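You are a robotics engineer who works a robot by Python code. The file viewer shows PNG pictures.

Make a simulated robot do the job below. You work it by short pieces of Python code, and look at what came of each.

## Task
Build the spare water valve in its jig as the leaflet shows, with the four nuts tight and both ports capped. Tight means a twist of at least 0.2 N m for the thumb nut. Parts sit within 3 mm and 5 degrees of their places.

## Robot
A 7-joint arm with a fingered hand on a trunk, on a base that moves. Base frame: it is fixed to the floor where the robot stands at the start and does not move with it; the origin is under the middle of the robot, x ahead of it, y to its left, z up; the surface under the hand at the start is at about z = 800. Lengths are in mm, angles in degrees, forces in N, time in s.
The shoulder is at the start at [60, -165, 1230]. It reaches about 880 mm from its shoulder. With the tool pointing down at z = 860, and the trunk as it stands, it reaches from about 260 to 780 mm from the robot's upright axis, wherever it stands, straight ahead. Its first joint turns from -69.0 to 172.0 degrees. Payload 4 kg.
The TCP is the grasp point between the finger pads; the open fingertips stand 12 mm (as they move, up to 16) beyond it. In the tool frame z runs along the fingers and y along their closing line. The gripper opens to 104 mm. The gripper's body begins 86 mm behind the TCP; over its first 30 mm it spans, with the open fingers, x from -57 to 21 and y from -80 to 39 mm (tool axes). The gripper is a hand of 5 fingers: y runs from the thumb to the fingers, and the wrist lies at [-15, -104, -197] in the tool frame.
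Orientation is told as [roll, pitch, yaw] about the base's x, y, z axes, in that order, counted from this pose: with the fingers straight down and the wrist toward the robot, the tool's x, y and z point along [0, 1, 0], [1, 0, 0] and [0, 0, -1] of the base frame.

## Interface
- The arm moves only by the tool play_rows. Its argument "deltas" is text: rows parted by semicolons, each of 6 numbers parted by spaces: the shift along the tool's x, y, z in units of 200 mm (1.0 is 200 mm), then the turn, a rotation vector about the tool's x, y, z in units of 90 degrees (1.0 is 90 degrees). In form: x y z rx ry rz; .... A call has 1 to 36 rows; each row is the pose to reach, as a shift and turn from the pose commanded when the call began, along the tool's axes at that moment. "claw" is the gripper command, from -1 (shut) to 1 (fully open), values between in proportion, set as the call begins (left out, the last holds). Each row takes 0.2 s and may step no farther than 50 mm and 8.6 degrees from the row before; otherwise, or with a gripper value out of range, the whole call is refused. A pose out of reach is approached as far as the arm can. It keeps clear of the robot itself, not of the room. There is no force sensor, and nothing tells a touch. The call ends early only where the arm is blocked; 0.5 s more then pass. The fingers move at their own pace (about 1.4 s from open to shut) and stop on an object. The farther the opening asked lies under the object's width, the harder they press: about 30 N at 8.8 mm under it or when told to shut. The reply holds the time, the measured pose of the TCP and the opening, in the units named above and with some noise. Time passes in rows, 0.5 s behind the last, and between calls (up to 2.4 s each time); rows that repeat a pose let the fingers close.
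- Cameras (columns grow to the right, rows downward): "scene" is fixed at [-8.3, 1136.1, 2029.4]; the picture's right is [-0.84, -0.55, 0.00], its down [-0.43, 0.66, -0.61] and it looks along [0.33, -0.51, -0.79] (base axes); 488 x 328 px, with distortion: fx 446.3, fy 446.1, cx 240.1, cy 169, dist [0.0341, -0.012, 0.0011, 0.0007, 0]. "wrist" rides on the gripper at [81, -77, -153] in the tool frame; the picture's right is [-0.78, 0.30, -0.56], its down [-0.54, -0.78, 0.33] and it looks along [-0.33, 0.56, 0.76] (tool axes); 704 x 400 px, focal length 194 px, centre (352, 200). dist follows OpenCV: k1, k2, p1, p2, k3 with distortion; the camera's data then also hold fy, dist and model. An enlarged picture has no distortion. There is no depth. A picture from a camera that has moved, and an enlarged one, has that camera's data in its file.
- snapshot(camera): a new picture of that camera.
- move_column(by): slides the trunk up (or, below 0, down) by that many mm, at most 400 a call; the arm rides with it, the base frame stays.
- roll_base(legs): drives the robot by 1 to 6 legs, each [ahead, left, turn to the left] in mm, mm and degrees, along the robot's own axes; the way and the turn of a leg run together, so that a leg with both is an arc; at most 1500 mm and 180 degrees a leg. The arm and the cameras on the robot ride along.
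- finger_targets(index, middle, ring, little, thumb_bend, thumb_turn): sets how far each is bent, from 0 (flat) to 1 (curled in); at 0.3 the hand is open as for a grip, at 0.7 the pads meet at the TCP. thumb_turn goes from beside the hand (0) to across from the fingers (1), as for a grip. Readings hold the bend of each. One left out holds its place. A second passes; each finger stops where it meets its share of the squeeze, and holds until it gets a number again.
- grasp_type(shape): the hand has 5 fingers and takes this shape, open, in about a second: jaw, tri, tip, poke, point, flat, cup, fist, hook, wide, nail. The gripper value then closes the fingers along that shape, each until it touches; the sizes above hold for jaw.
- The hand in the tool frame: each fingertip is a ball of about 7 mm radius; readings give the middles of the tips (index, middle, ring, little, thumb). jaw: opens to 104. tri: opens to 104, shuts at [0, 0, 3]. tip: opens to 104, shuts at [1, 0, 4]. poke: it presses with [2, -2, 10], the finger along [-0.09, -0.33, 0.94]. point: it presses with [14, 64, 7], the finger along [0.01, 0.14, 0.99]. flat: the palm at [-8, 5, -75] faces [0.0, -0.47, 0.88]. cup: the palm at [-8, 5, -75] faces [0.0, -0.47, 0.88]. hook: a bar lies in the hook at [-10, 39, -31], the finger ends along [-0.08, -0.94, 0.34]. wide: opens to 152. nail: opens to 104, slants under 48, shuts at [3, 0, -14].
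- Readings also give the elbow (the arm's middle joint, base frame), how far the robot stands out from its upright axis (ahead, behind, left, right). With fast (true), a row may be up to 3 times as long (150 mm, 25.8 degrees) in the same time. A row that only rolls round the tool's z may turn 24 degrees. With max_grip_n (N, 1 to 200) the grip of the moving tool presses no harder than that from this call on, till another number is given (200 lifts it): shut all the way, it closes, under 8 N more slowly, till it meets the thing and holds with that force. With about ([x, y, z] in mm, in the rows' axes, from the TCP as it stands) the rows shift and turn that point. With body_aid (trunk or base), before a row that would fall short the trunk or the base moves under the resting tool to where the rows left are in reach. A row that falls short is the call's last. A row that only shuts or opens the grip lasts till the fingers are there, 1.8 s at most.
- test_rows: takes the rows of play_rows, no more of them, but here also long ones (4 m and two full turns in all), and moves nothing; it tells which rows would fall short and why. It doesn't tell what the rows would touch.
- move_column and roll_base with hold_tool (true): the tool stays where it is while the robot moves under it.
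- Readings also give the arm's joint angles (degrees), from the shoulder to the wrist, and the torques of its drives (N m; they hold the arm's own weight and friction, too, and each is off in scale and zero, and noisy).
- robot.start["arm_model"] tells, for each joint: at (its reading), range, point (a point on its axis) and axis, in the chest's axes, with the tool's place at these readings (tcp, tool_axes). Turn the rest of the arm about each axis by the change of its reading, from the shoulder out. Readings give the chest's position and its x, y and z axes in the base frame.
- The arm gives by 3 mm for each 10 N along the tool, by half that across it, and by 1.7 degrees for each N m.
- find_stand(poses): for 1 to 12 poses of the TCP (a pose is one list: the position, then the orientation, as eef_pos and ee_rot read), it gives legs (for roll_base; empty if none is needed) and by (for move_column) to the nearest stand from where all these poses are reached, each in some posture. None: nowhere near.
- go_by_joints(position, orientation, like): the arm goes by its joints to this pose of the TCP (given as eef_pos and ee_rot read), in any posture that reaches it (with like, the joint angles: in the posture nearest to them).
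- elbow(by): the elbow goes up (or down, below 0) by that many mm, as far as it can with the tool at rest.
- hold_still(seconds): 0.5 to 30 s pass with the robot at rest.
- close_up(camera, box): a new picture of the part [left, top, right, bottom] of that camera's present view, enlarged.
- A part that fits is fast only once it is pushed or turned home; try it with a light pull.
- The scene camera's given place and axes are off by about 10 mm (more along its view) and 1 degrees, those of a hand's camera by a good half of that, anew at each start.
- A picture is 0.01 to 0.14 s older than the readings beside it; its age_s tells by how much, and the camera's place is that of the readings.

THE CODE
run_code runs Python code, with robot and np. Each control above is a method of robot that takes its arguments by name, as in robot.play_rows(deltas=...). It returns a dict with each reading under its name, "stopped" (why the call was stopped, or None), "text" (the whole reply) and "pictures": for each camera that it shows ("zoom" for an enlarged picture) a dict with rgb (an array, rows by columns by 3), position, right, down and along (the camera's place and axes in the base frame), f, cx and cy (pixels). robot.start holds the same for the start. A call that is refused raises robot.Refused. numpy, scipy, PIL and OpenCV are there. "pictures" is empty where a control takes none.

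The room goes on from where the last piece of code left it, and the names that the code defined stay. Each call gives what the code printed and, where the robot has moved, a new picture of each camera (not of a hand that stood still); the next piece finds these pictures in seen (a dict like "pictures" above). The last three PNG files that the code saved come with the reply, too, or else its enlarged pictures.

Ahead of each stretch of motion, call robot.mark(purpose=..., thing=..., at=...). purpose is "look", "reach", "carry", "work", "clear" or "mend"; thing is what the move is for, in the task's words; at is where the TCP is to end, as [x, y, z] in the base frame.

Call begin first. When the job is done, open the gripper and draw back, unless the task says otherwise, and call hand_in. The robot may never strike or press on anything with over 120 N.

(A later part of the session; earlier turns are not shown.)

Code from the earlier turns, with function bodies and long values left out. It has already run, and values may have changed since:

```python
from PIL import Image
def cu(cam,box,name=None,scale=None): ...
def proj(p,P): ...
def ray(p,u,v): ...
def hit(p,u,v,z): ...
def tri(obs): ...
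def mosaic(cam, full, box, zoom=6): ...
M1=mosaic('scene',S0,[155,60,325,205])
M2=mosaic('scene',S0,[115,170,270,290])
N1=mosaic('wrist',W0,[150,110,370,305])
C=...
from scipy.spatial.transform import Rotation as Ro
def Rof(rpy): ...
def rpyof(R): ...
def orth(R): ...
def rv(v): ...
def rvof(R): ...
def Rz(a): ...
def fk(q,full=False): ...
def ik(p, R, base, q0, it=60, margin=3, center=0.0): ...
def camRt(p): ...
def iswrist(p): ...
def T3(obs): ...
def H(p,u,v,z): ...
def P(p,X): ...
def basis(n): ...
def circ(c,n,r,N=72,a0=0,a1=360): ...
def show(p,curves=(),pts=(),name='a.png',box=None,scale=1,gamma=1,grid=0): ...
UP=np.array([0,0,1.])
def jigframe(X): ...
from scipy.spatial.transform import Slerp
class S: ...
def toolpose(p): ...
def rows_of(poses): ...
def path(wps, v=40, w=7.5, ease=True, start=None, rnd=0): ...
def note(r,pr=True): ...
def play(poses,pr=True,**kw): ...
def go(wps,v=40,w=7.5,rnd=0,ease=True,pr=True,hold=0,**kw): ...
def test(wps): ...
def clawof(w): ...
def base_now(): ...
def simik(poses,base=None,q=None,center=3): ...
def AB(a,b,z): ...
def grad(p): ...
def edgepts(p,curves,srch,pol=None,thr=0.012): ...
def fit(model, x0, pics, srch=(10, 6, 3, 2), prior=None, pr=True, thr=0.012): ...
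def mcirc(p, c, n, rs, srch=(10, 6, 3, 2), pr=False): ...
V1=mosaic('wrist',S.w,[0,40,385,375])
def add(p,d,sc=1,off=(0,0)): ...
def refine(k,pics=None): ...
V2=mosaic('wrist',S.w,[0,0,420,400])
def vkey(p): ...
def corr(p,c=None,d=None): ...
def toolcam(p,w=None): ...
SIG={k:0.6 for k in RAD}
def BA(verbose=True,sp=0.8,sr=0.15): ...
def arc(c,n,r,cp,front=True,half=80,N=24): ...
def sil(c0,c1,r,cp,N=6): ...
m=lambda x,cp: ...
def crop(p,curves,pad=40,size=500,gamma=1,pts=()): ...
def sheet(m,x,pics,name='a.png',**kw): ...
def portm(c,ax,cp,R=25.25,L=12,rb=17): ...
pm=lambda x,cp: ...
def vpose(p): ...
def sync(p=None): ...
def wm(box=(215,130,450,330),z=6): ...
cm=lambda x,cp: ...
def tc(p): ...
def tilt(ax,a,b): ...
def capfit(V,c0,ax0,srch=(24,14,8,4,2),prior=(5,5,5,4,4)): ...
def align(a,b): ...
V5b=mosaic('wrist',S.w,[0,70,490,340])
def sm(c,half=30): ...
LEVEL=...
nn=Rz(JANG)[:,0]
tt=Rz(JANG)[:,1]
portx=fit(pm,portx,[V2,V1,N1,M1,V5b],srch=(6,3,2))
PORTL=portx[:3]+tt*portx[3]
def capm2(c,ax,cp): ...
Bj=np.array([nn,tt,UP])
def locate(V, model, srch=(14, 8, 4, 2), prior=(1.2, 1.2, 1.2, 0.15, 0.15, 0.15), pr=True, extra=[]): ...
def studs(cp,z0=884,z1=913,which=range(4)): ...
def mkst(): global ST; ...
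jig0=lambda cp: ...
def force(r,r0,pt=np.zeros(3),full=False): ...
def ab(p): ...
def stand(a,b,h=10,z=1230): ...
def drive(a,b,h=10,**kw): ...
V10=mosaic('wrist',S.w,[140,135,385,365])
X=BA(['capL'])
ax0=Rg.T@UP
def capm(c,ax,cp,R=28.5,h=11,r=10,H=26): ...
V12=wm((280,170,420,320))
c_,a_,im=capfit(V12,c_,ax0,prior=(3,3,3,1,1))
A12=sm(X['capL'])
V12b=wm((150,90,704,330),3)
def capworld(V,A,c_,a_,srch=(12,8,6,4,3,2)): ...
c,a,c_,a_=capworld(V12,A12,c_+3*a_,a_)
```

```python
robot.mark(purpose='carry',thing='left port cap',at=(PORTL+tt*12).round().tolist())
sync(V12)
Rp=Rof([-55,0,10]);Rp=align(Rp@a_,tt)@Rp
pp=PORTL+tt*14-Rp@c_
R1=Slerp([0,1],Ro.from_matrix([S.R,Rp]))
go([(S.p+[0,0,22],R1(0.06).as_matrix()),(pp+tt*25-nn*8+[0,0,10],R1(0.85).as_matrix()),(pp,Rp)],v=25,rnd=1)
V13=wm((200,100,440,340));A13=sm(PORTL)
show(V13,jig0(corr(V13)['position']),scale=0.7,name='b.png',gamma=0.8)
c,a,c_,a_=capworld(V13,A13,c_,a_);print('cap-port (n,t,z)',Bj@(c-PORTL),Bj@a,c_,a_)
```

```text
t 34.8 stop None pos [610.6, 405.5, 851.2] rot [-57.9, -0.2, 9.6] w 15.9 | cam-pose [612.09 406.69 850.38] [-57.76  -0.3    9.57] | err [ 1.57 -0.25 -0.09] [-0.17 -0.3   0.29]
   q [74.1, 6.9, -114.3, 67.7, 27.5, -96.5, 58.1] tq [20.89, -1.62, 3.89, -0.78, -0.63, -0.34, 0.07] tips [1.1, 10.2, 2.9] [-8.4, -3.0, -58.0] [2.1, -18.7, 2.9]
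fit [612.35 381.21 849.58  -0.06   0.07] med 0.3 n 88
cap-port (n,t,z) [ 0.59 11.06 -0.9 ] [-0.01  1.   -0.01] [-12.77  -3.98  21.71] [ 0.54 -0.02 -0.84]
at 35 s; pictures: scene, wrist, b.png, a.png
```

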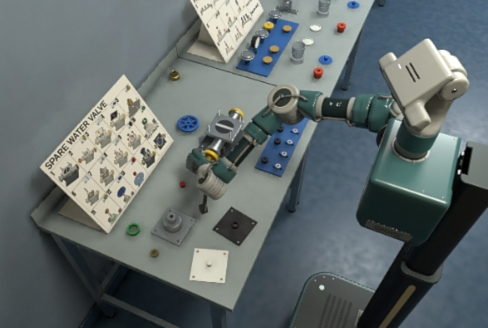

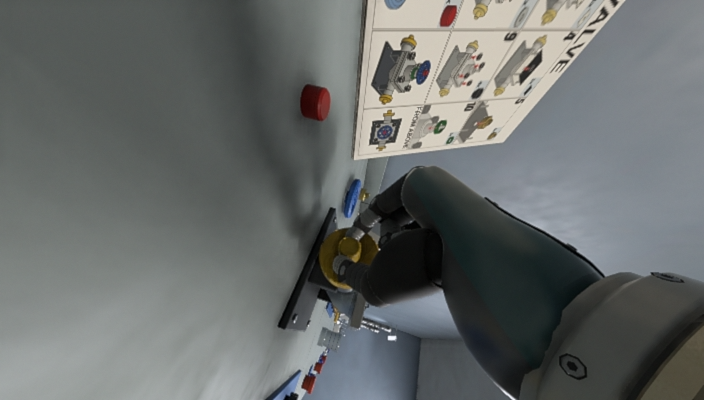

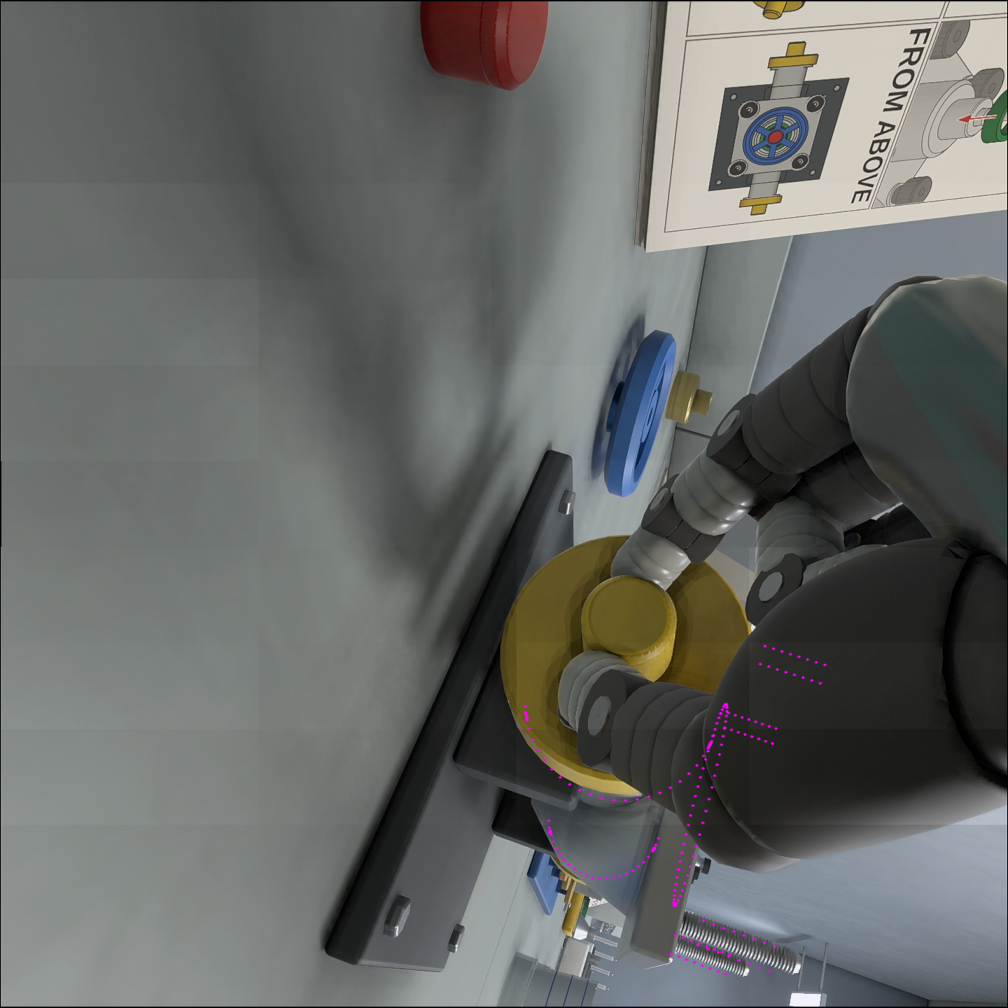

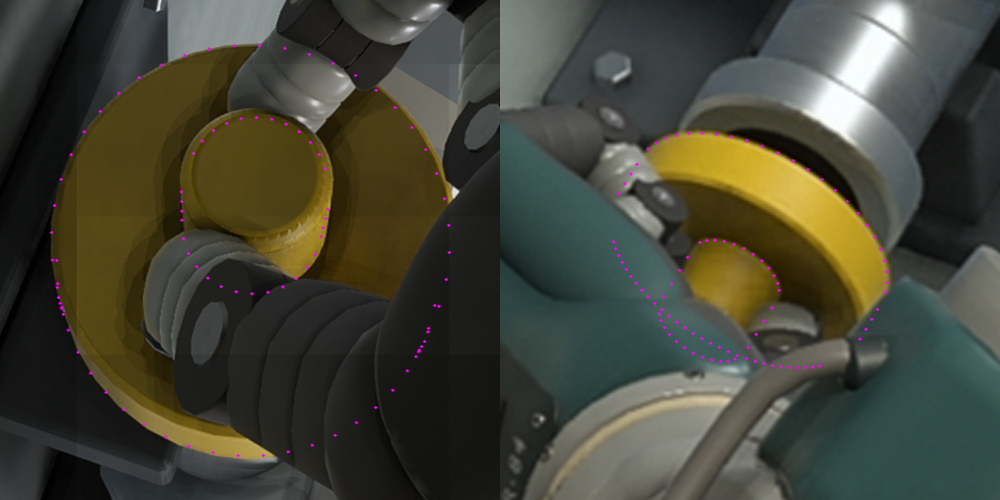

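```python
add(V13,dict(bNL=(403,916),bNR=(461,939),bFL=(573,503),stNL=(801,965),stNR=(748,972),leaf=(647,249),brass=(712,403)),0.7);add(M1,dict(bFL=(283,514)))
LEVEL[4]=['bNL','bNR','bFR','bFL']
C['black']=[o for o in C['black'] if o[0] is not V5b]
for k in('blk1','bl2','bl3','bl4'): SIG[k]=1.5
X=BA(['bNL','bNR','bFL','stNL','stNR','leaf','brass'])
JC,JANG=jigframe(X)
portx=fit(pm,portx,[V2,V1,N1,M1,V5b],srch=(4,3,2));PORTR=portx[:3]-tt*portx[3];PORTL=portx[:3]+tt*portx[3];mkst()
def capm(c,ax,cp,R=28.5,h=11,r=10,H=26):
    d=(cp-c)/np.linalg.norm(cp-c);hf=115 if d@ax>0.8 else 60
    return [arc(c,ax,R,cp,N=36),arc(c+ax*(h-0.7),ax,R-0.2,cp,False,hf,30),*sil(c,c+ax*h,R,cp,4),arc(c+ax*h,ax,r,cp,half=70,N=12),*sil(c+ax*h,c+ax*H,r,cp,4),arc(c+ax*(H-1.0),ax,r-0.2,cp,False,90,30)]
c,a,c_,a_=capworld(V13,A13,c_,a_,srch=(10,8,6,5,4,3,2));print('cap-port (n,t,z)',Bj@(c-PORTL),Bj@a,c_,a_)
```

```text
w [-0.18 -3.92 10.32  0.64  0.01 -0.06] +- [0.5  0.5  0.89 0.09 0.1  0.1 ]
s [ 3.99 -7.99 -8.38 -0.1  -0.35 -0.61] +- [3.07 3.09 3.19 0.11 0.11 0.09]
rms 0.45885723032045084
 view [ 361.  200. 1320.] [-0.42 -0.5  -0.35 -0.05  0.03 -0.12] eef-cam [-1.36 -1.32 -0.85]
 view [ 407.  404. 1152.] [-0.39  0.61  0.32  0.02  0.01 -0.01] eef-cam [-0.47  0.67  0.24]
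 view [ 436.  172. 1161.] [0.36 1.3  0.4  0.08 0.01 0.1 ] eef-cam [-0.12  1.88  0.14]
 view [507. 564. 863.] [-0.12 -1.06 -0.53  0.01  0.09 -0.  ] eef-cam [-1.49 -1.19  0.82]
 view [520. 107. 966.] [ 0.41  0.26 -0.24 -0.    0.01 -0.04] eef-cam [ 0.21 -0.18  0.02]
 view [ 595.   43. 1006.] [ 0.16 -0.45  0.35 -0.07 -0.07 -0.06] eef-cam [-0.32 -1.16  0.21]
stNR [599.27 222.37 914.97] [(-0.5, -0.7), (0.4, 1.2), (-0.2, 0.2), (-0.7, 0.4), (0.5, -2.4)]
stNL [585.04 303.21 915.  ] [(-0.3, -0.1), (0.4, 0.1), (-0.2, 0.5), (-1.6, -1.2), (-2.3, -0.8)]
brass [1008.69   99.02  831.28] [(-0.7, -0.7), (0.1, -0.1), (-0.1, 0.8), (-0.4, 0.1), (-0.1, 0.3)]
bNL [560.19 318.67 812.53] [(-0.7, 1.7), (-0.2, -1.0), (1.0, 0.2), (-0.4, -0.4), (0.1, 1.2)]
bNR [581.17 200.18 812.75] [(-1.1, 0.4), (-0.5, 0.5), (-0.8, 1.0), (0.2, -0.4), (1.9, -1.0), (0.2, 1.8)]
leaf [790.21 374.82 804.72] [(-0.4, -0.6), (-1.8, -0.9), (-0.9, 1.6), (0.9, 0.1), (1.1, 0.1)]
bFL [684.17 340.21 812.68] [(0.1, 0.1), (-0.1, 0.1)]
jig [632.45 270.15 915.02] 10.260952536317436 81.925941103455 82.1587977760113
fit [632.57 270.21 850.06 102.05  25.08  12.12  17.12] med 0.36 n 289
fit [611.38 381.8  849.31   3.22   1.1 ] med 0.33 n 103
cap-port (n,t,z) [-1.   11.53 -0.75] [ 0.05  1.   -0.02] [-12.05  -4.54  20.06] [ 0.55  0.04 -0.83]
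at 35 s; pictures: a.png
```

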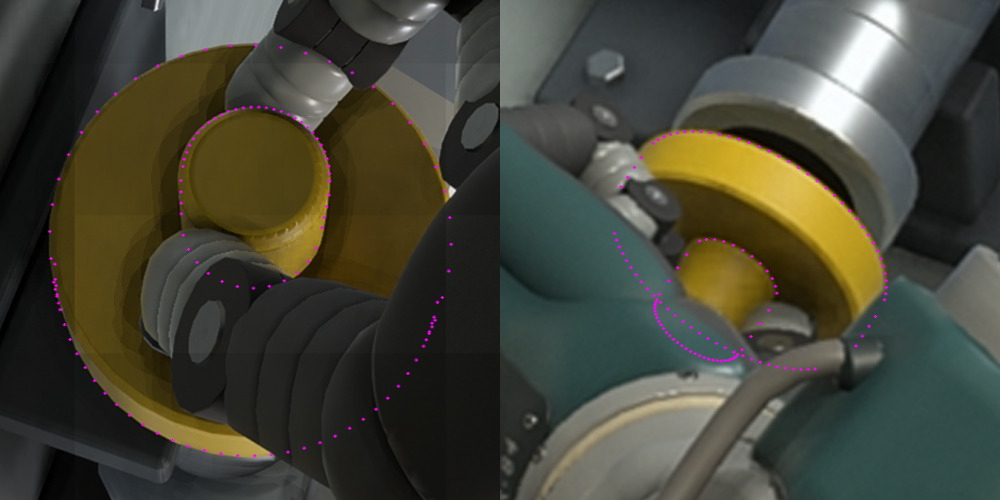

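```python
robot.mark(purpose='work',thing='left port cap',at=(PORTL+tt*11).round().tolist())
sync(V13);rfree=S.r
Rp=align(S.R@a_,tt)@S.R
r=go([(PORTL+tt*3-Rp@c_,Rp),(PORTL-tt*11-Rp@c_,Rp)],v=3.5,w=3)
print('F',Bj@force(S.r,rfree))
V14=wm((200,100,440,340));A14=sm(PORTL)
c,a,c2_,a2_=capworld(V14,A14,c_,a_);print('cap-port (n,t,z)',Bj@(c-PORTL),Bj@a,c2_,a2_)
print('deflection',Bj@(vpose(V14)[0]-S.p))
```

```text
t 36.9 stop None pos [613.3, 385.9, 852.3] rot [-56.4, 0.1, 12.3] w 15.6 | cam-pose [612.51 385.74 852.21] [-56.47   0.    12.03] | err [-3.26  2.13  1.06] [-0.16  0.21 -0.4 ]
   q [75.7, 11.8, -115.6, 73.6, 26.8, -93.8, 58.9] tq [21.4, 0.59, 4.01, -1.82, -0.69, -0.95, -0.04] tips [1.8, 10.6, 3.8] [-8.4, -3.0, -58.0] [2.4, -17.5, 2.0]
F [-0.2  -2.75  1.29]
fit [613.3  363.18 850.6   -1.58  -1.4 ] med 0.44 n 109
cap-port (n,t,z) [-2.43 -7.13  0.54] [-0.02  1.    0.02] [-10.93  -3.93  19.42] [ 0.53  0.01 -0.85]
deflection [-2.83  2.68  1.06]
at 37 s; pictures: scene, wrist, a.png
```

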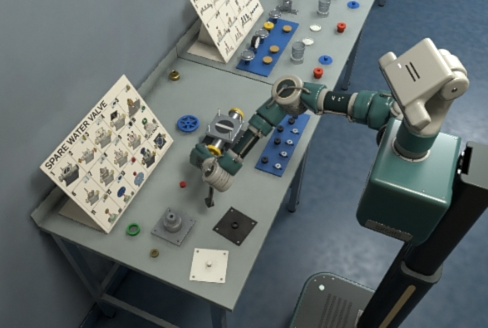

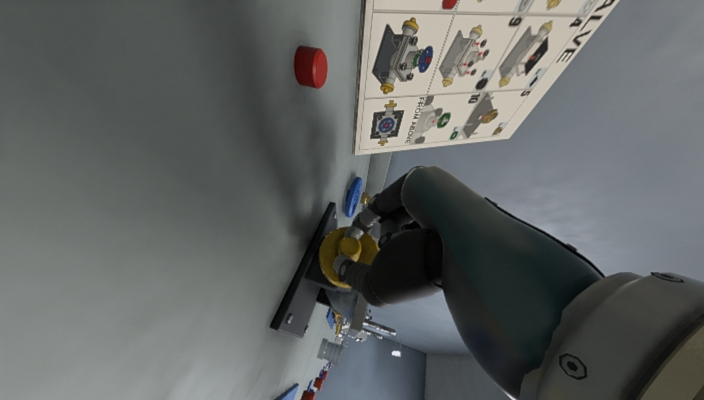

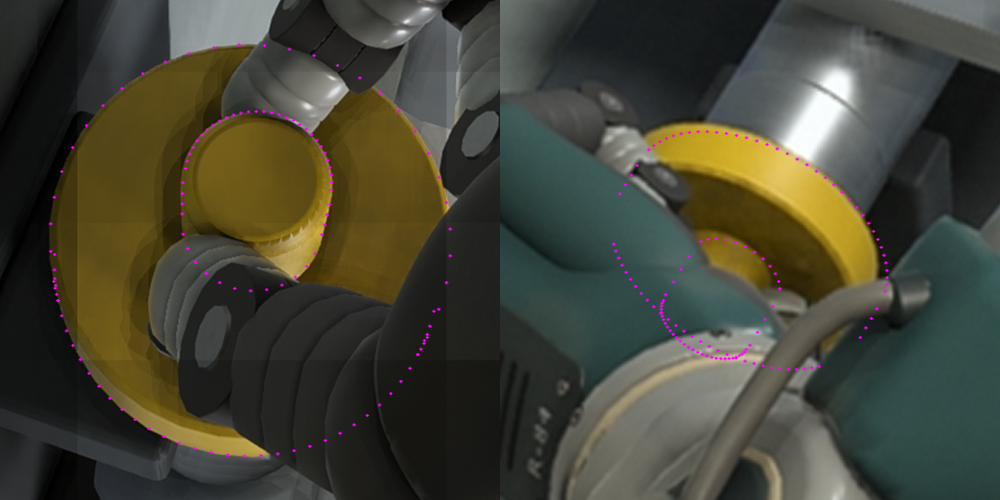

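```python
def capdepth(port,s,name='a.png'):
    A=sm(port);m=lambda x,cp:capm2(port-s*tt*x[0],s*tt,cp)
    x=fit(m,[9.],[A],srch=(4,3,2));return crop(A,m(x,corr(A)['position']))
i0=capdepth(PORTL,1)
r=go([(S.p-tt*10,None)],v=3);print('F',Bj@force(S.r,rfree));i1=capdepth(PORTL,1)
r=go([(S.p+tt*16,None)],v=5);print('F',Bj@force(S.r,rfree));i2=capdepth(PORTL,1)
Image.fromarray(np.hstack([i0,i1,i2])).save('a.png')
```

```text
fit [9.17] med 0.43 n 62
t 38.0 stop None pos [613.7, 385.1, 852.0] rot [-56.3, 0.2, 12.6] w 13.9 | cam-pose [614.78 383.13 852.05] [-56.26   0.18  12.31] | err [-2.77  9.37  0.89] [ 0.01  0.42 -0.12]
   q [75.8, 12.7, -115.4, 74.7, 26.6, -93.7, 59.1] tq [22.2, 7.19, 2.58, -3.88, -0.59, -2.89, -0.38] tips [1.1, 9.7, 2.8] [-8.4, -3.0, -58.0] [3.4, -17.4, 2.2]
F [ -2.34 -11.52   4.2 ]
fit [9.43] med 0.41 n 68
t 39.3 stop None pos [614.4, 386.1, 851.3] rot [-56.6, 0.3, 12.0] w 13.8 | cam-pose [614.45 385.37 850.39] [-56.53   0.14  11.8 ] | err [-0.25 -4.14 -0.77] [-0.24  0.33 -0.63]
   q [75.3, 11.5, -115.1, 73.3, 26.5, -94.4, 58.8] tq [21.33, -4.33, 5.02, 0.83, -0.64, -0.59, 0.03] tips [1.1, 9.7, 2.8] [-8.4, -3.0, -58.0] [1.8, -17.1, 1.6]
F [-3.8   3.86  4.2 ]
fit [9.32] med 0.49 n 59
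at 39 s; pictures: scene, wrist, a.png
```

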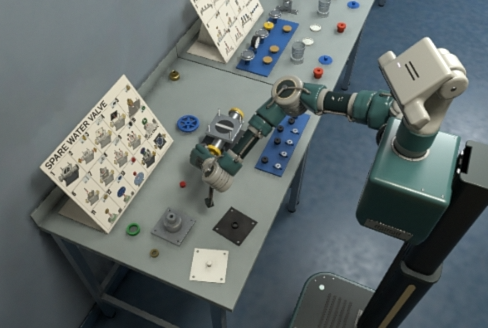

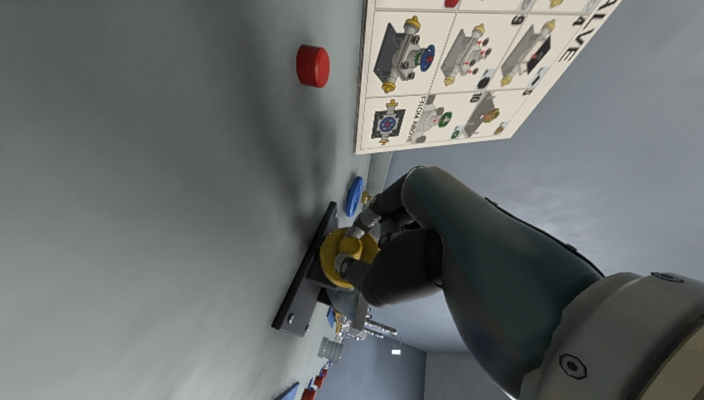

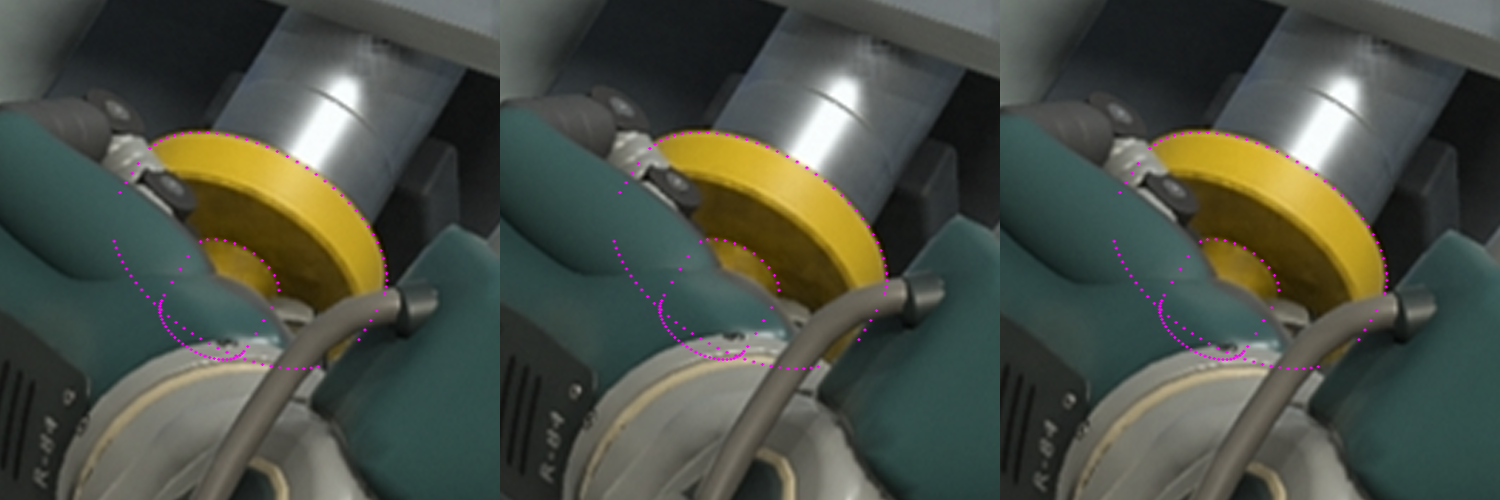

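```python
robot.mark(purpose='clear',thing='left port cap',at=[590,430,930])
go([(S.p-tt*4,None)],claw=clawof(44),hold=1,pr=False)
WH=np.mean([X[k] for k in('wh1','wh2','wh3','wh4')],0)
def sqang(pts):
    c=np.mean(pts,0);a=np.array([np.arctan2(*(p-c)[1::-1]) for p in pts]);return np.degrees(np.angle(np.exp(4j*a).mean()*-1)/4)
WA=sqang([X[k] for k in('wh1','wh2','wh3','wh4')]);print(WH,WA,X['white'])
p0=S.p.copy()
go([(p0+tt*14+[0,0,10],None),(p0+tt*35+[-15,0,65],Rof([-45,0,14]))],v=35,rnd=1,pr=False)
robot.mark(purpose='reach',thing='white diaphragm',at=[391,696,817])
go([([500,560,930],Rof([-22,0,21])),(np.r_[WH[:2],880],Rof([0,0,WA]))],v=45,rnd=1,pr=False)
r=robot.grasp_type(shape='tri');note(r);print(r['fingertips'])
```

```text
[390.61 697.65 803.12] 28.66808489354947 [390.94 696.92 817.45]
t 45.4 stop None pos [390.0, 700.3, 880.4] rot [-0.1, 0.4, 28.6] w 95.0 | cam-pose [390.24 699.87 880.17] [ 0.03  0.29 28.4 ] | err [-0.37  2.22  0.17] [-0.11  0.27 -0.27]
   q [68.1, -0.2, -95.1, 94.2, 31.3, -80.1, 81.5] tq [17.78, -3.0, 5.52, 1.97, -0.52, 0.33, 0.04] tips [8.8, 53.4, 4.0] [-9.4, 55.1, 3.3] [0.3, -58.9, 1.9]
[[8.8, 53.4, 4.0], [-9.4, 55.1, 3.3], [-24.8, -7.5, -54.8], [-36.9, -7.8, -62.3], [0.3, -58.9, 1.9]]
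at 45 s; pictures: scene, wrist
```

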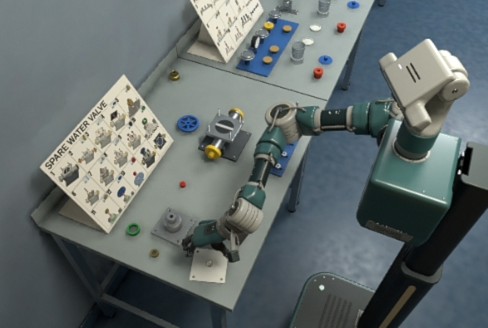

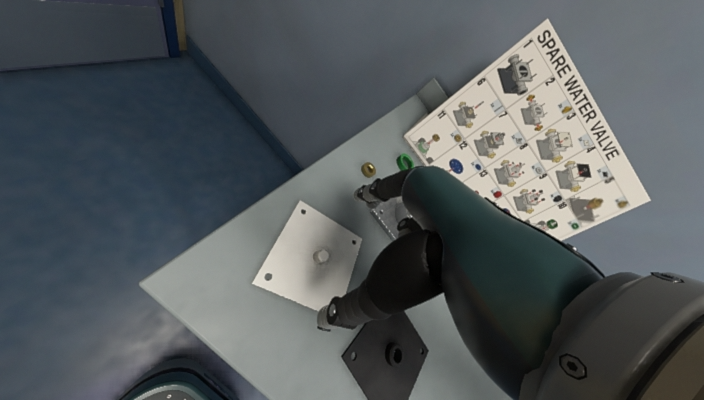

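```python
def line(a,b,N=14): return a+np.linspace(0.06,0.94,N)[:,None]*(b-a)
def platem(c,R,cp,hs=50,th=3,rh=3.7):
    # c centre of top face, R axes
    ex,ey,ez=R.T;out=[]
    for sx,sy in((1,1),(1,-1),(-1,-1),(-1,1)):
        out.append(circ(c+41*(sx*ex+sy*ey),ez,rh,20))
    for e,f in((ex,ey),(-ex,ey),(ey,ex),(-ey,ex)):
        m=c+hs*e
        if (cp-m)@e>0: m=m-ez*th
        out.append(line(m-hs*f,m+hs*f))
    return out
def knobm(c,ez,cp,r,h,ch=1.2): return [*sil(c,c+ez*h,r,cp,5),arc(c+ez*(h-ch),ez,r,cp,False,70,12),arc(c,ez,r,cp,True,70,12)]
wmod=lambda x,cp:platem(x[:3],Rz(x[3]),cp,x[4],x[5])+knobm(x[:3],UP,cp,x[6],x[7])
xw=fit(wmod,np.r_[WH,WA,50,3,7,14.5],[V10,M2,V5b],srch=(5,3,2));sheet(wmod,xw,[V10,M2],'b.png')
Rg=Rof([0,0,WA]);sync()
r=go([(np.r_[WH[:2],835],Rg)],v=25,claw=clawof(26),max_grip_n=14,hold=2);print(r['fingertips'])
V15=wm((230,150,430,370))
wmod2=lambda x,cp:wmod(np.r_[x,xw[4:]],cp)
x=fit(wmod2,xw[:4],[V15],srch=(16,10,5,3,2));sheet(wmod2,x,[V15],size=800)
print(S.mR.T@(x[:3]-S.mp))
```

```text
fit [390.66 697.62 803.29  28.65  51.83   2.9    6.9   14.85] med 0.17 n 407
t 49.1 stop None pos [391.0, 695.7, 834.9] rot [-0.1, -0.1, 29.0] w 28.7 | cam-pose [391.3  696.29 834.43] [ 0.03 -0.05 28.83] | err [ 0.69 -1.36 -0.57] [ 0.05 -0.03  0.16]
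   q [64.4, 0.1, -98.7, 90.7, 26.7, -75.1, 82.6] tq [17.45, -4.31, 5.29, 2.33, -0.52, 0.32, 0.04] tips [9.1, 19.1, 2.9] [-8.7, 21.5, 2.8] [-0.1, -18.9, 2.0]
[[9.1, 19.1, 2.9], [-8.7, 21.5, 2.8], [-25.4, -7.3, -55.9], [-36.7, -8.1, -61.9], [-0.1, -18.9, 2.0]]
fit [390.43 697.17 802.53  28.65] med 0.32 n 114
[ 1.18 -0.36 31.9 ]
at 49 s; pictures: scene, wrist, b.png, a.png
```

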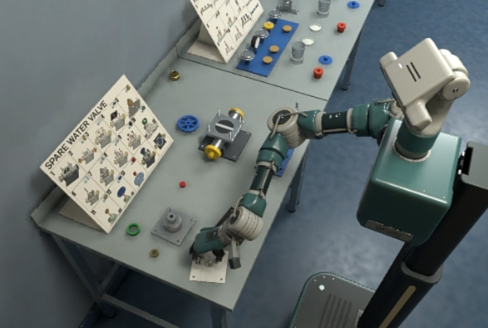

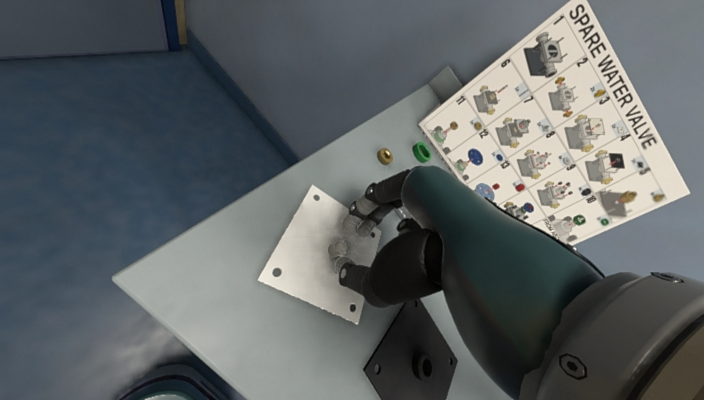

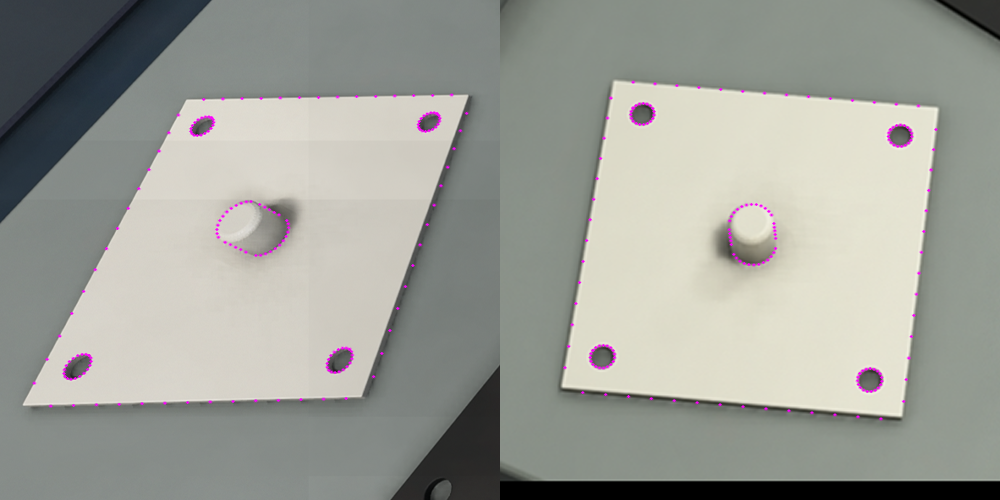

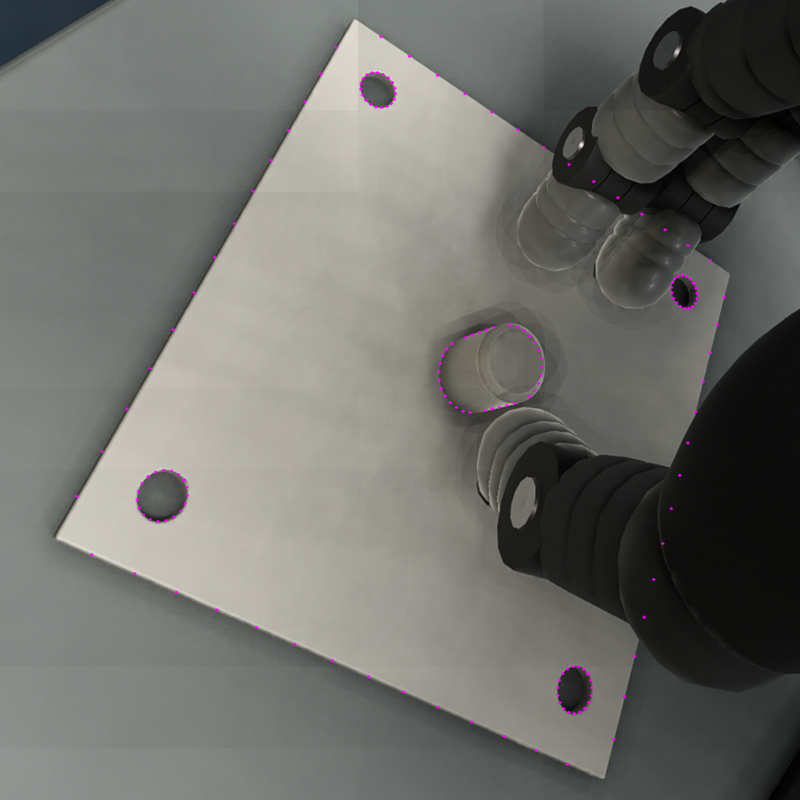

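```python
sync()
go([(x[:3]-Rg@np.array([0,1.8,12.8]),Rg)],v=10,pr=False)
r=play([(S.p,S.R)]*4,claw=-1,max_grip_n=14);print(r['fingertips'])
def poseR(x): return rv(x[3:6])
def inhand(V,model,c0,R0_,srch=(16,10,5,3,2),prior=(4,4,4,4,4,4)):
    T=toolcam(V);m=lambda x,cp:model(x[:3],rv(x[3:6])@R0_,cp)
    x=fit(m,np.r_[c0,0,0,0],[T],srch=srch,prior=prior);inhand.im=crop(T,m(x,T['position']),size=700,gamma=0.75)
    return x[:3],rv(x[3:6])@R0_
whitem=lambda c,R,cp:platem(c,R,cp,51.9,3)
robot.mark(purpose='carry',thing='white diaphragm',at=[632,270,896])
V16=wm((230,150,430,370))
c_,R_=inhand(V16,whitem,[0,1.8,12.8],Rg.T@Rz(WA));print(c_,rvof(R_@(Rg.T@Rz(WA)).T))
Image.fromarray(inhand.im).save('a.png')
```

```text
t 52.1 stop None pos [386.4, 695.8, 815.1] rot [-0.1, -0.1, 29.0] w 7.2 | cam-pose [387.5  695.95 816.18] [-0.02 -0.11 28.83] | err [-1.35 -0.35  0.85] [ 0.03 -0.11  0.16]
   q [62.4, -0.1, -99.8, 89.2, 24.6, -73.7, 83.2] tq [17.01, -4.15, 5.24, 2.59, -0.52, 0.28, 0.03] tips [8.9, 10.2, 3.7] [-8.8, 9.5, 2.3] [0.3, -11.1, 3.1]
[[8.9, 10.2, 3.7], [-8.8, 9.5, 2.3], [-24.5, -7.2, -61.2], [-35.1, -7.2, -68.3], [0.3, -11.1, 3.1]]
fit [ 0.12  1.28 12.48  0.3   0.05  1.94] med 0.19 n 100
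[ 0.12  1.28 12.48] [0.3  0.05 1.94]
at 52 s; pictures: scene, wrist, a.png
```

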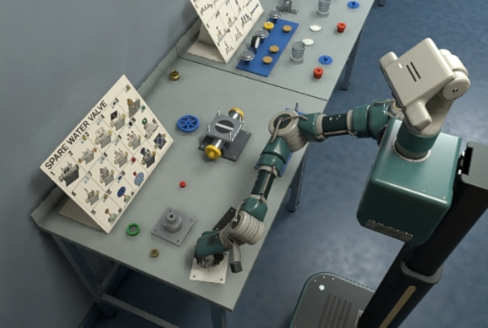

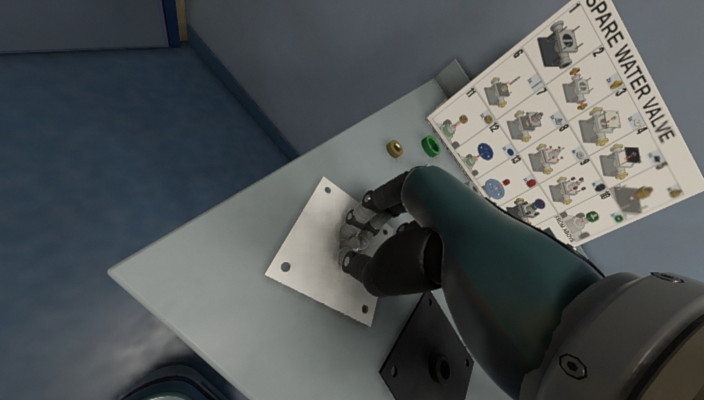

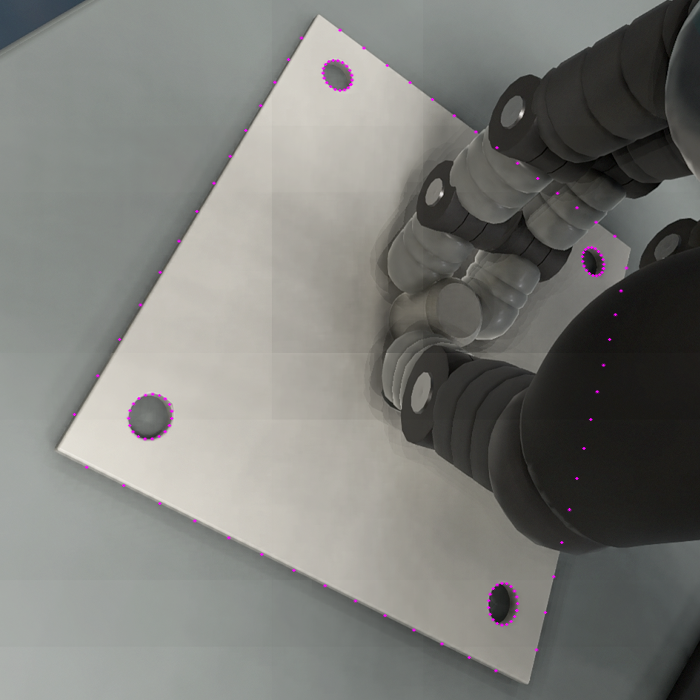

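```python
def boxm(c,R,cp,ha,hb,th,ins=0.0,N=14):
    ex,ey,ez=R.T;out=[]
    for e,f,h,g in((ex,ey,ha,hb),(-ex,ey,ha,hb),(ey,ex,hb,ha),(-ey,ex,hb,ha)):
        m=c+h*e
        if (cp-m)@e>0: m=m-ez*th
        out.append(line(m-g*f,m+g*f,N))
    return out
def jm(x,cp):
    c=np.r_[x[:3]];R=Rz(x[3]);out=[circ(c,UP,33,60)]
    for a,b in((1,-1),(-1,-1),(-1,1),(1,1)):
        s=c+x[4]*(a*R[:,0]+b*R[:,1]);out+=sil(s+UP*1,s+UP*30,x[5],cp,10)
    return out+boxm(c,R,cp,x[6],x[6],x[7])+boxm(np.r_[c[:2],x[8]],R,cp,x[9],x[10],x[11])
xj=fit(jm,np.r_[X['disc'],10.1,41,3,51.7,12,809,74,70,8.5],[V1,N1,V5b,M1,V2],srch=(8,5,3,2),prior=[2,2,2,1,1,1,2,2,2,5,5,2])
sheet(jm,xj,[V1,V5b],size=800)
```

```text
fit [632.73 270.26 881.91  10.18  41.2    2.29  51.78  11.33 808.31  75.12  72.02   6.45] med 0.35 n 577
at 52 s; pictures: a.png
```

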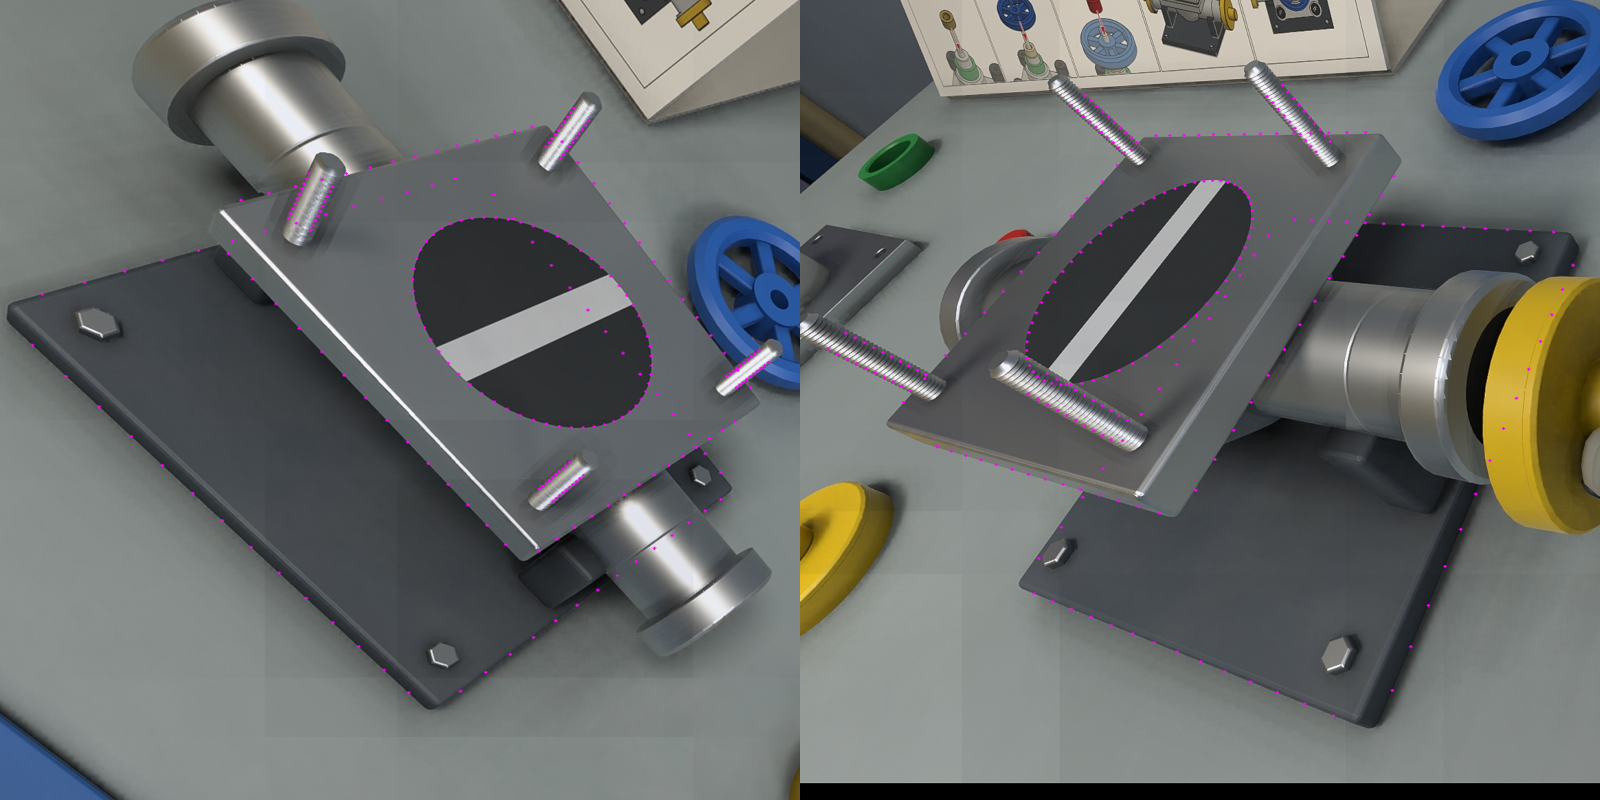

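```python
JC=np.r_[xj[:2],882.0];JANG=xj[3];RJ=Rz(JANG);nn,tt=RJ[:,0],RJ[:,1];Bj=RJ.T
ST=[np.r_[JC[:2],915]+41*(a*nn+b*tt) for a,b in((1,-1),(-1,-1),(-1,1),(1,1))]
def place_pose(c_,R_,c,Rw): 
    R=Rw@R_.T;return np.array(c)-R@c_,R
sync()
pp,Rp=place_pose(c_,R_,np.r_[JC[:2],928],RJ)
r=go([(S.p+[0,0,12],None)],v=8,ease=False,pr=False)
r=go([(S.p+[15,-25,60],None),(pp+[-65,115,25],Slerp([0,1],Ro.from_matrix([S.R,Rp]))(0.8).as_matrix()),(pp+[0,0,14],Rp),(pp,Rp)],v=40,rnd=1)
V17=wm((170,100,480,400));A17=sm(JC+[0,0,25])
c_,R_=inhand(V17,whitem,c_,R_);print(c_,rvof(R_@(Rg.T@Rz(WA)).T))
def jigbase(cp): return boxm(np.r_[JC[:2],xj[8]],RJ,cp,xj[9],xj[10],xj[11])+boxm(JC,RJ,cp,xj[6],xj[6],xj[7])+capm2(PORTL-tt*9,tt,cp)+capm2(PORTR+tt*9,-tt,cp)+studs(cp)
show(V17,jigbase(corr(V17)['position']),pts=[X[k] for k in X],scale=0.7,gamma=0.8);show(A17,name='b.png',scale=2)
```

```text
t 57.5 stop None pos [630.0, 267.8, 939.5] rot [-0.2, -0.5, 12.1] w 5.5 | cam-pose [631.56 268.71 938.95] [ 0.09 -0.36 11.93] | err [ 0.13 -1.17 -1.52] [ 0.16 -0.03 -0.18]
   q [76.2, 57.7, -87.6, 96.0, 54.4, -53.1, 47.3] tq [17.58, 1.53, 6.26, 0.19, -0.32, 0.68, 0.01] tips [8.9, 9.2, 4.6] [-8.6, 8.2, 4.1] [0.7, -9.6, 3.0]
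fit [ 1.08  1.16 12.75  2.24  1.31  2.11] med 0.19 n 63
[ 1.08  1.16 12.75] [2.55 1.32 4.05]
at 57 s; pictures: scene, wrist, a.png, b.png
```

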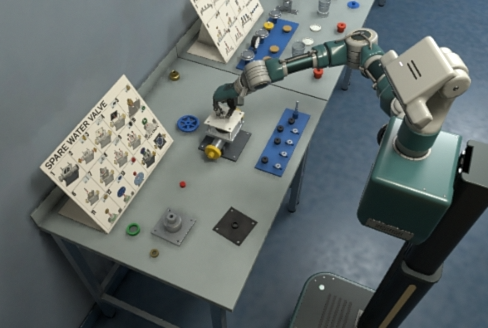

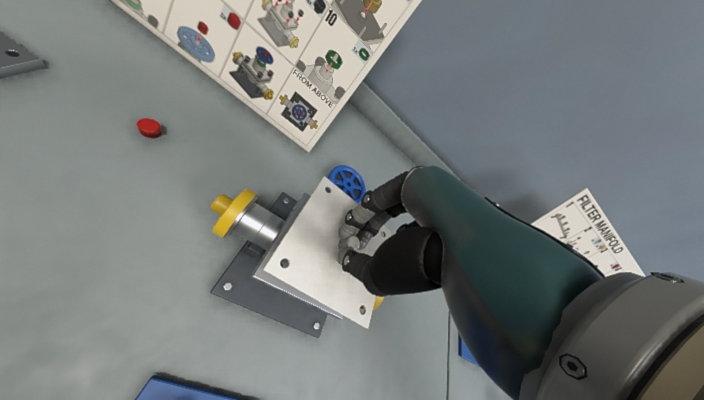

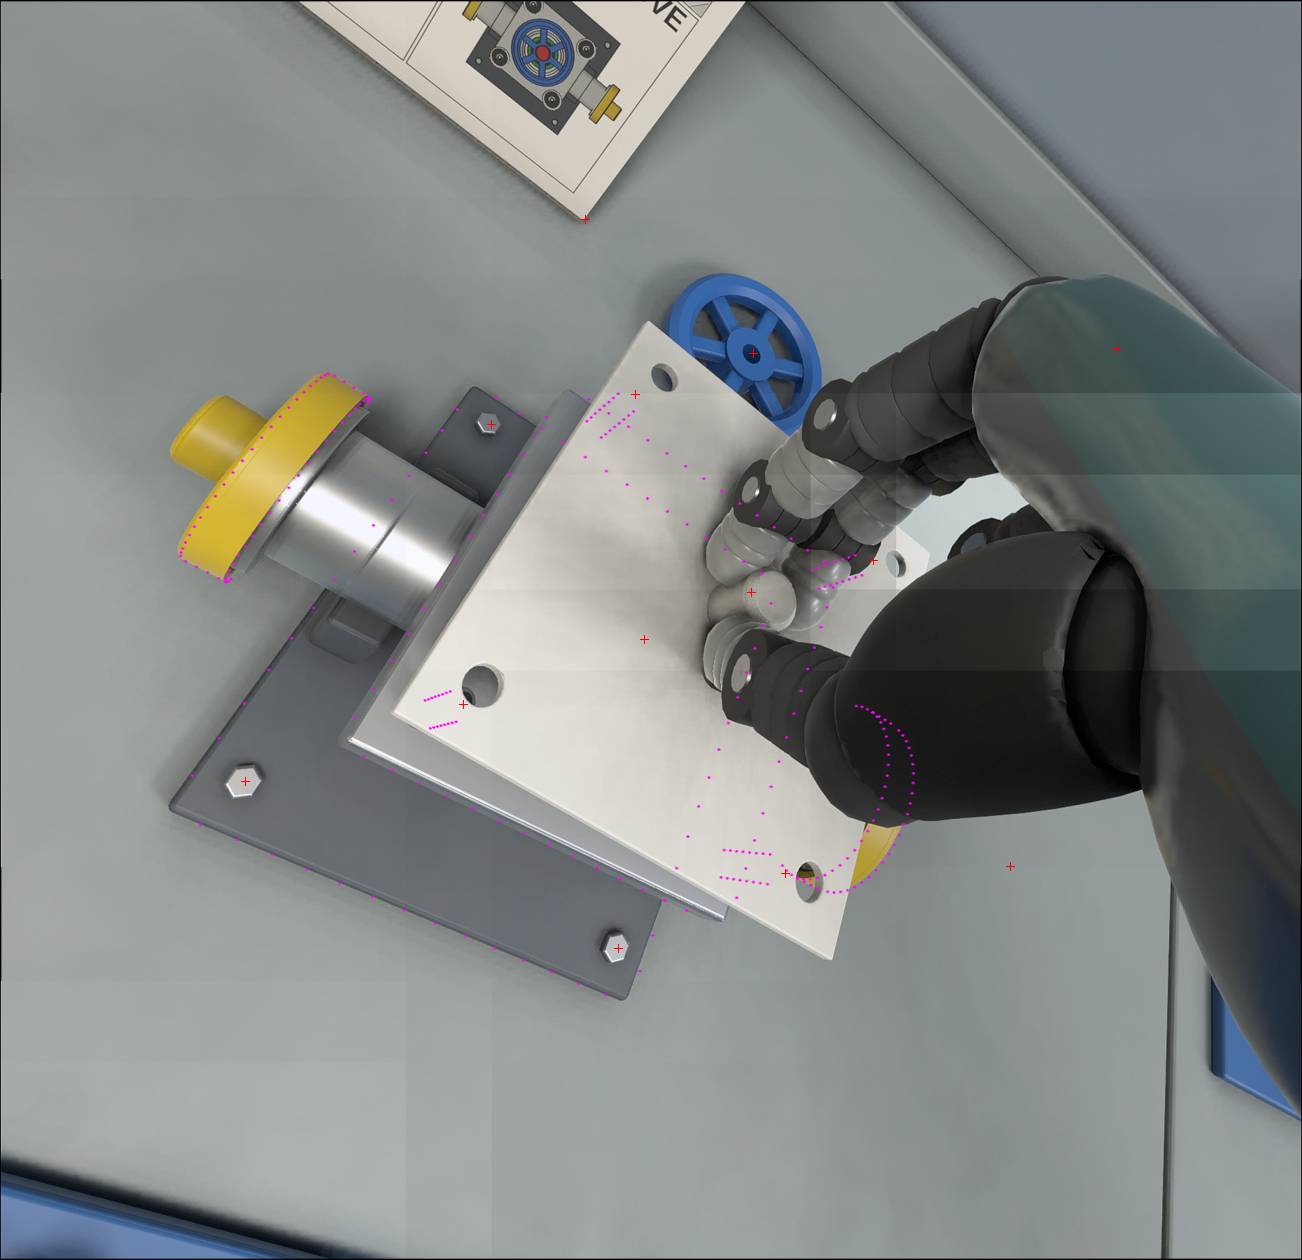

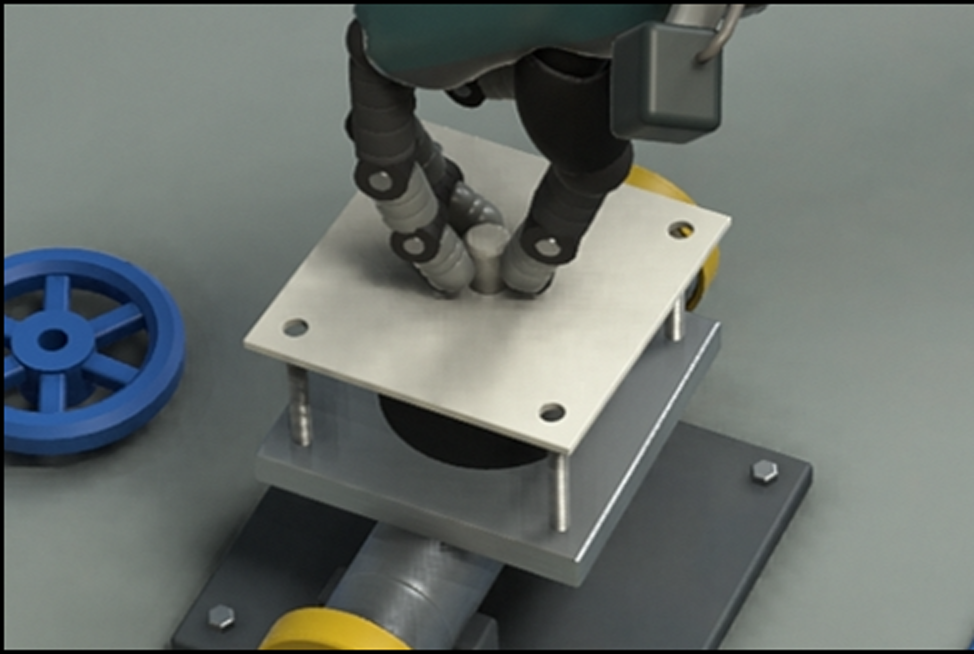

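```python
def hexm(c,a,r,N=5):
    v=[c+r*np.array([np.cos(t),np.sin(t),0]) for t in np.radians(a+60*np.arange(7))]
    return [v[i]+np.linspace(.2,.8,N)[:,None]*(v[i+1]-v[i]) for i in range(6)]
add(V17,dict(bNL=(243,781),bNR=(615,947),bFL=(488,423),wheel=(751,354),leaf=(584,219)),0.7);refine('wheel',[V17])
X=BA(['bNL','bNR','bFL'])
ims=[];HEX={}
for k,pics in(('bNL',[V17,V1,N1,V5b]),('bNR',[V17,V1,N1,V5b,V2]),('bFL',[V17,M1]),('bFR',[V1,N1,V5b])):
    best=None
    for a0 in(10,25,40,55):
        m=lambda x,cp:hexm(x[:3],x[3],x[4])
        x=fit(m,np.r_[X[k],a0,4.3],pics,srch=(4,3,2),prior=[1,1,.5,30,.5],pr=False)
        if best is None or fit.med<best[0]: best=(fit.med,x)
    HEX[k]=best[1];print(k,best);ims.append(crop(pics[0],m(best[1],None),pad=15,size=300))
Image.fromarray(np.hstack(ims)).save('a.png')
```

```text
wheel 5 0.1 -0.9 [4.75] 0.04 | 
w [-0.2  -3.97 10.22  0.62  0.02 -0.08] +- [0.49 0.5  0.88 0.09 0.1  0.1 ]
s [ 4.09 -7.85 -8.63 -0.1  -0.35 -0.62] +- [3.05 3.09 3.16 0.11 0.11 0.09]
rms 0.45568226064480394
 view [ 361.  200. 1320.] [-0.41 -0.44 -0.4  -0.04  0.02 -0.11] eef-cam [-1.36 -1.32 -0.85]
 view [ 407.  404. 1152.] [-0.46  0.72  0.24  0.02  0.02 -0.01] eef-cam [-0.47  0.67  0.24]
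 view [ 436.  172. 1161.] [0.38 1.37 0.33 0.09 0.01 0.11] eef-cam [-0.12  1.88  0.14]
 view [507. 564. 863.] [-0.16 -0.98 -0.63  0.03  0.09  0.  ] eef-cam [-1.49 -1.19  0.82]
 view [520. 107. 966.] [ 0.41  0.3  -0.31 -0.01  0.03 -0.04] eef-cam [ 0.21 -0.18  0.02]
 view [ 539.  332. 1092.] [ 0.1  -0.32  0.44 -0.06 -0.02 -0.02] eef-cam [-1.56 -0.91  0.55]
 view [ 595.   43. 1006.] [ 0.13 -0.39  0.26 -0.07 -0.06 -0.06] eef-cam [-0.32 -1.16  0.21]
bNL [560.09 318.6  812.48] [(-0.6, 1.5), (0.0, -0.9), (1.1, 0.5), (-0.3, -0.3), (0.2, 1.5), (-0.4, -0.5)]
bNR [581.1  200.25 812.65] [(-1.1, 0.4), (-0.6, 0.4), (-1.0, 0.8), (0.2, -0.5), (1.8, -1.1), (0.1, 1.7), (0.5, 0.3)]
bFL [683.96 340.68 812.67] [(0.3, -0.3), (-0.3, 0.5), (0.0, 0.6)]
bNL (np.float64(0.20151662530435305), array([559.92, 318.27, 812.94,  10.19,   3.97]))
bNR (np.float64(0.25261358682551144), array([580.98, 200.14, 813.23,  11.62,   3.99]))
bFL (np.float64(0.16708763934998358), array([684.09, 340.75, 813.1 ,  11.09,   4.2 ]))
bFR (np.float64(0.16546411050884258), array([705.  , 222.36, 813.33,  10.67,   4.34]))
at 57 s; pictures: a.png
```

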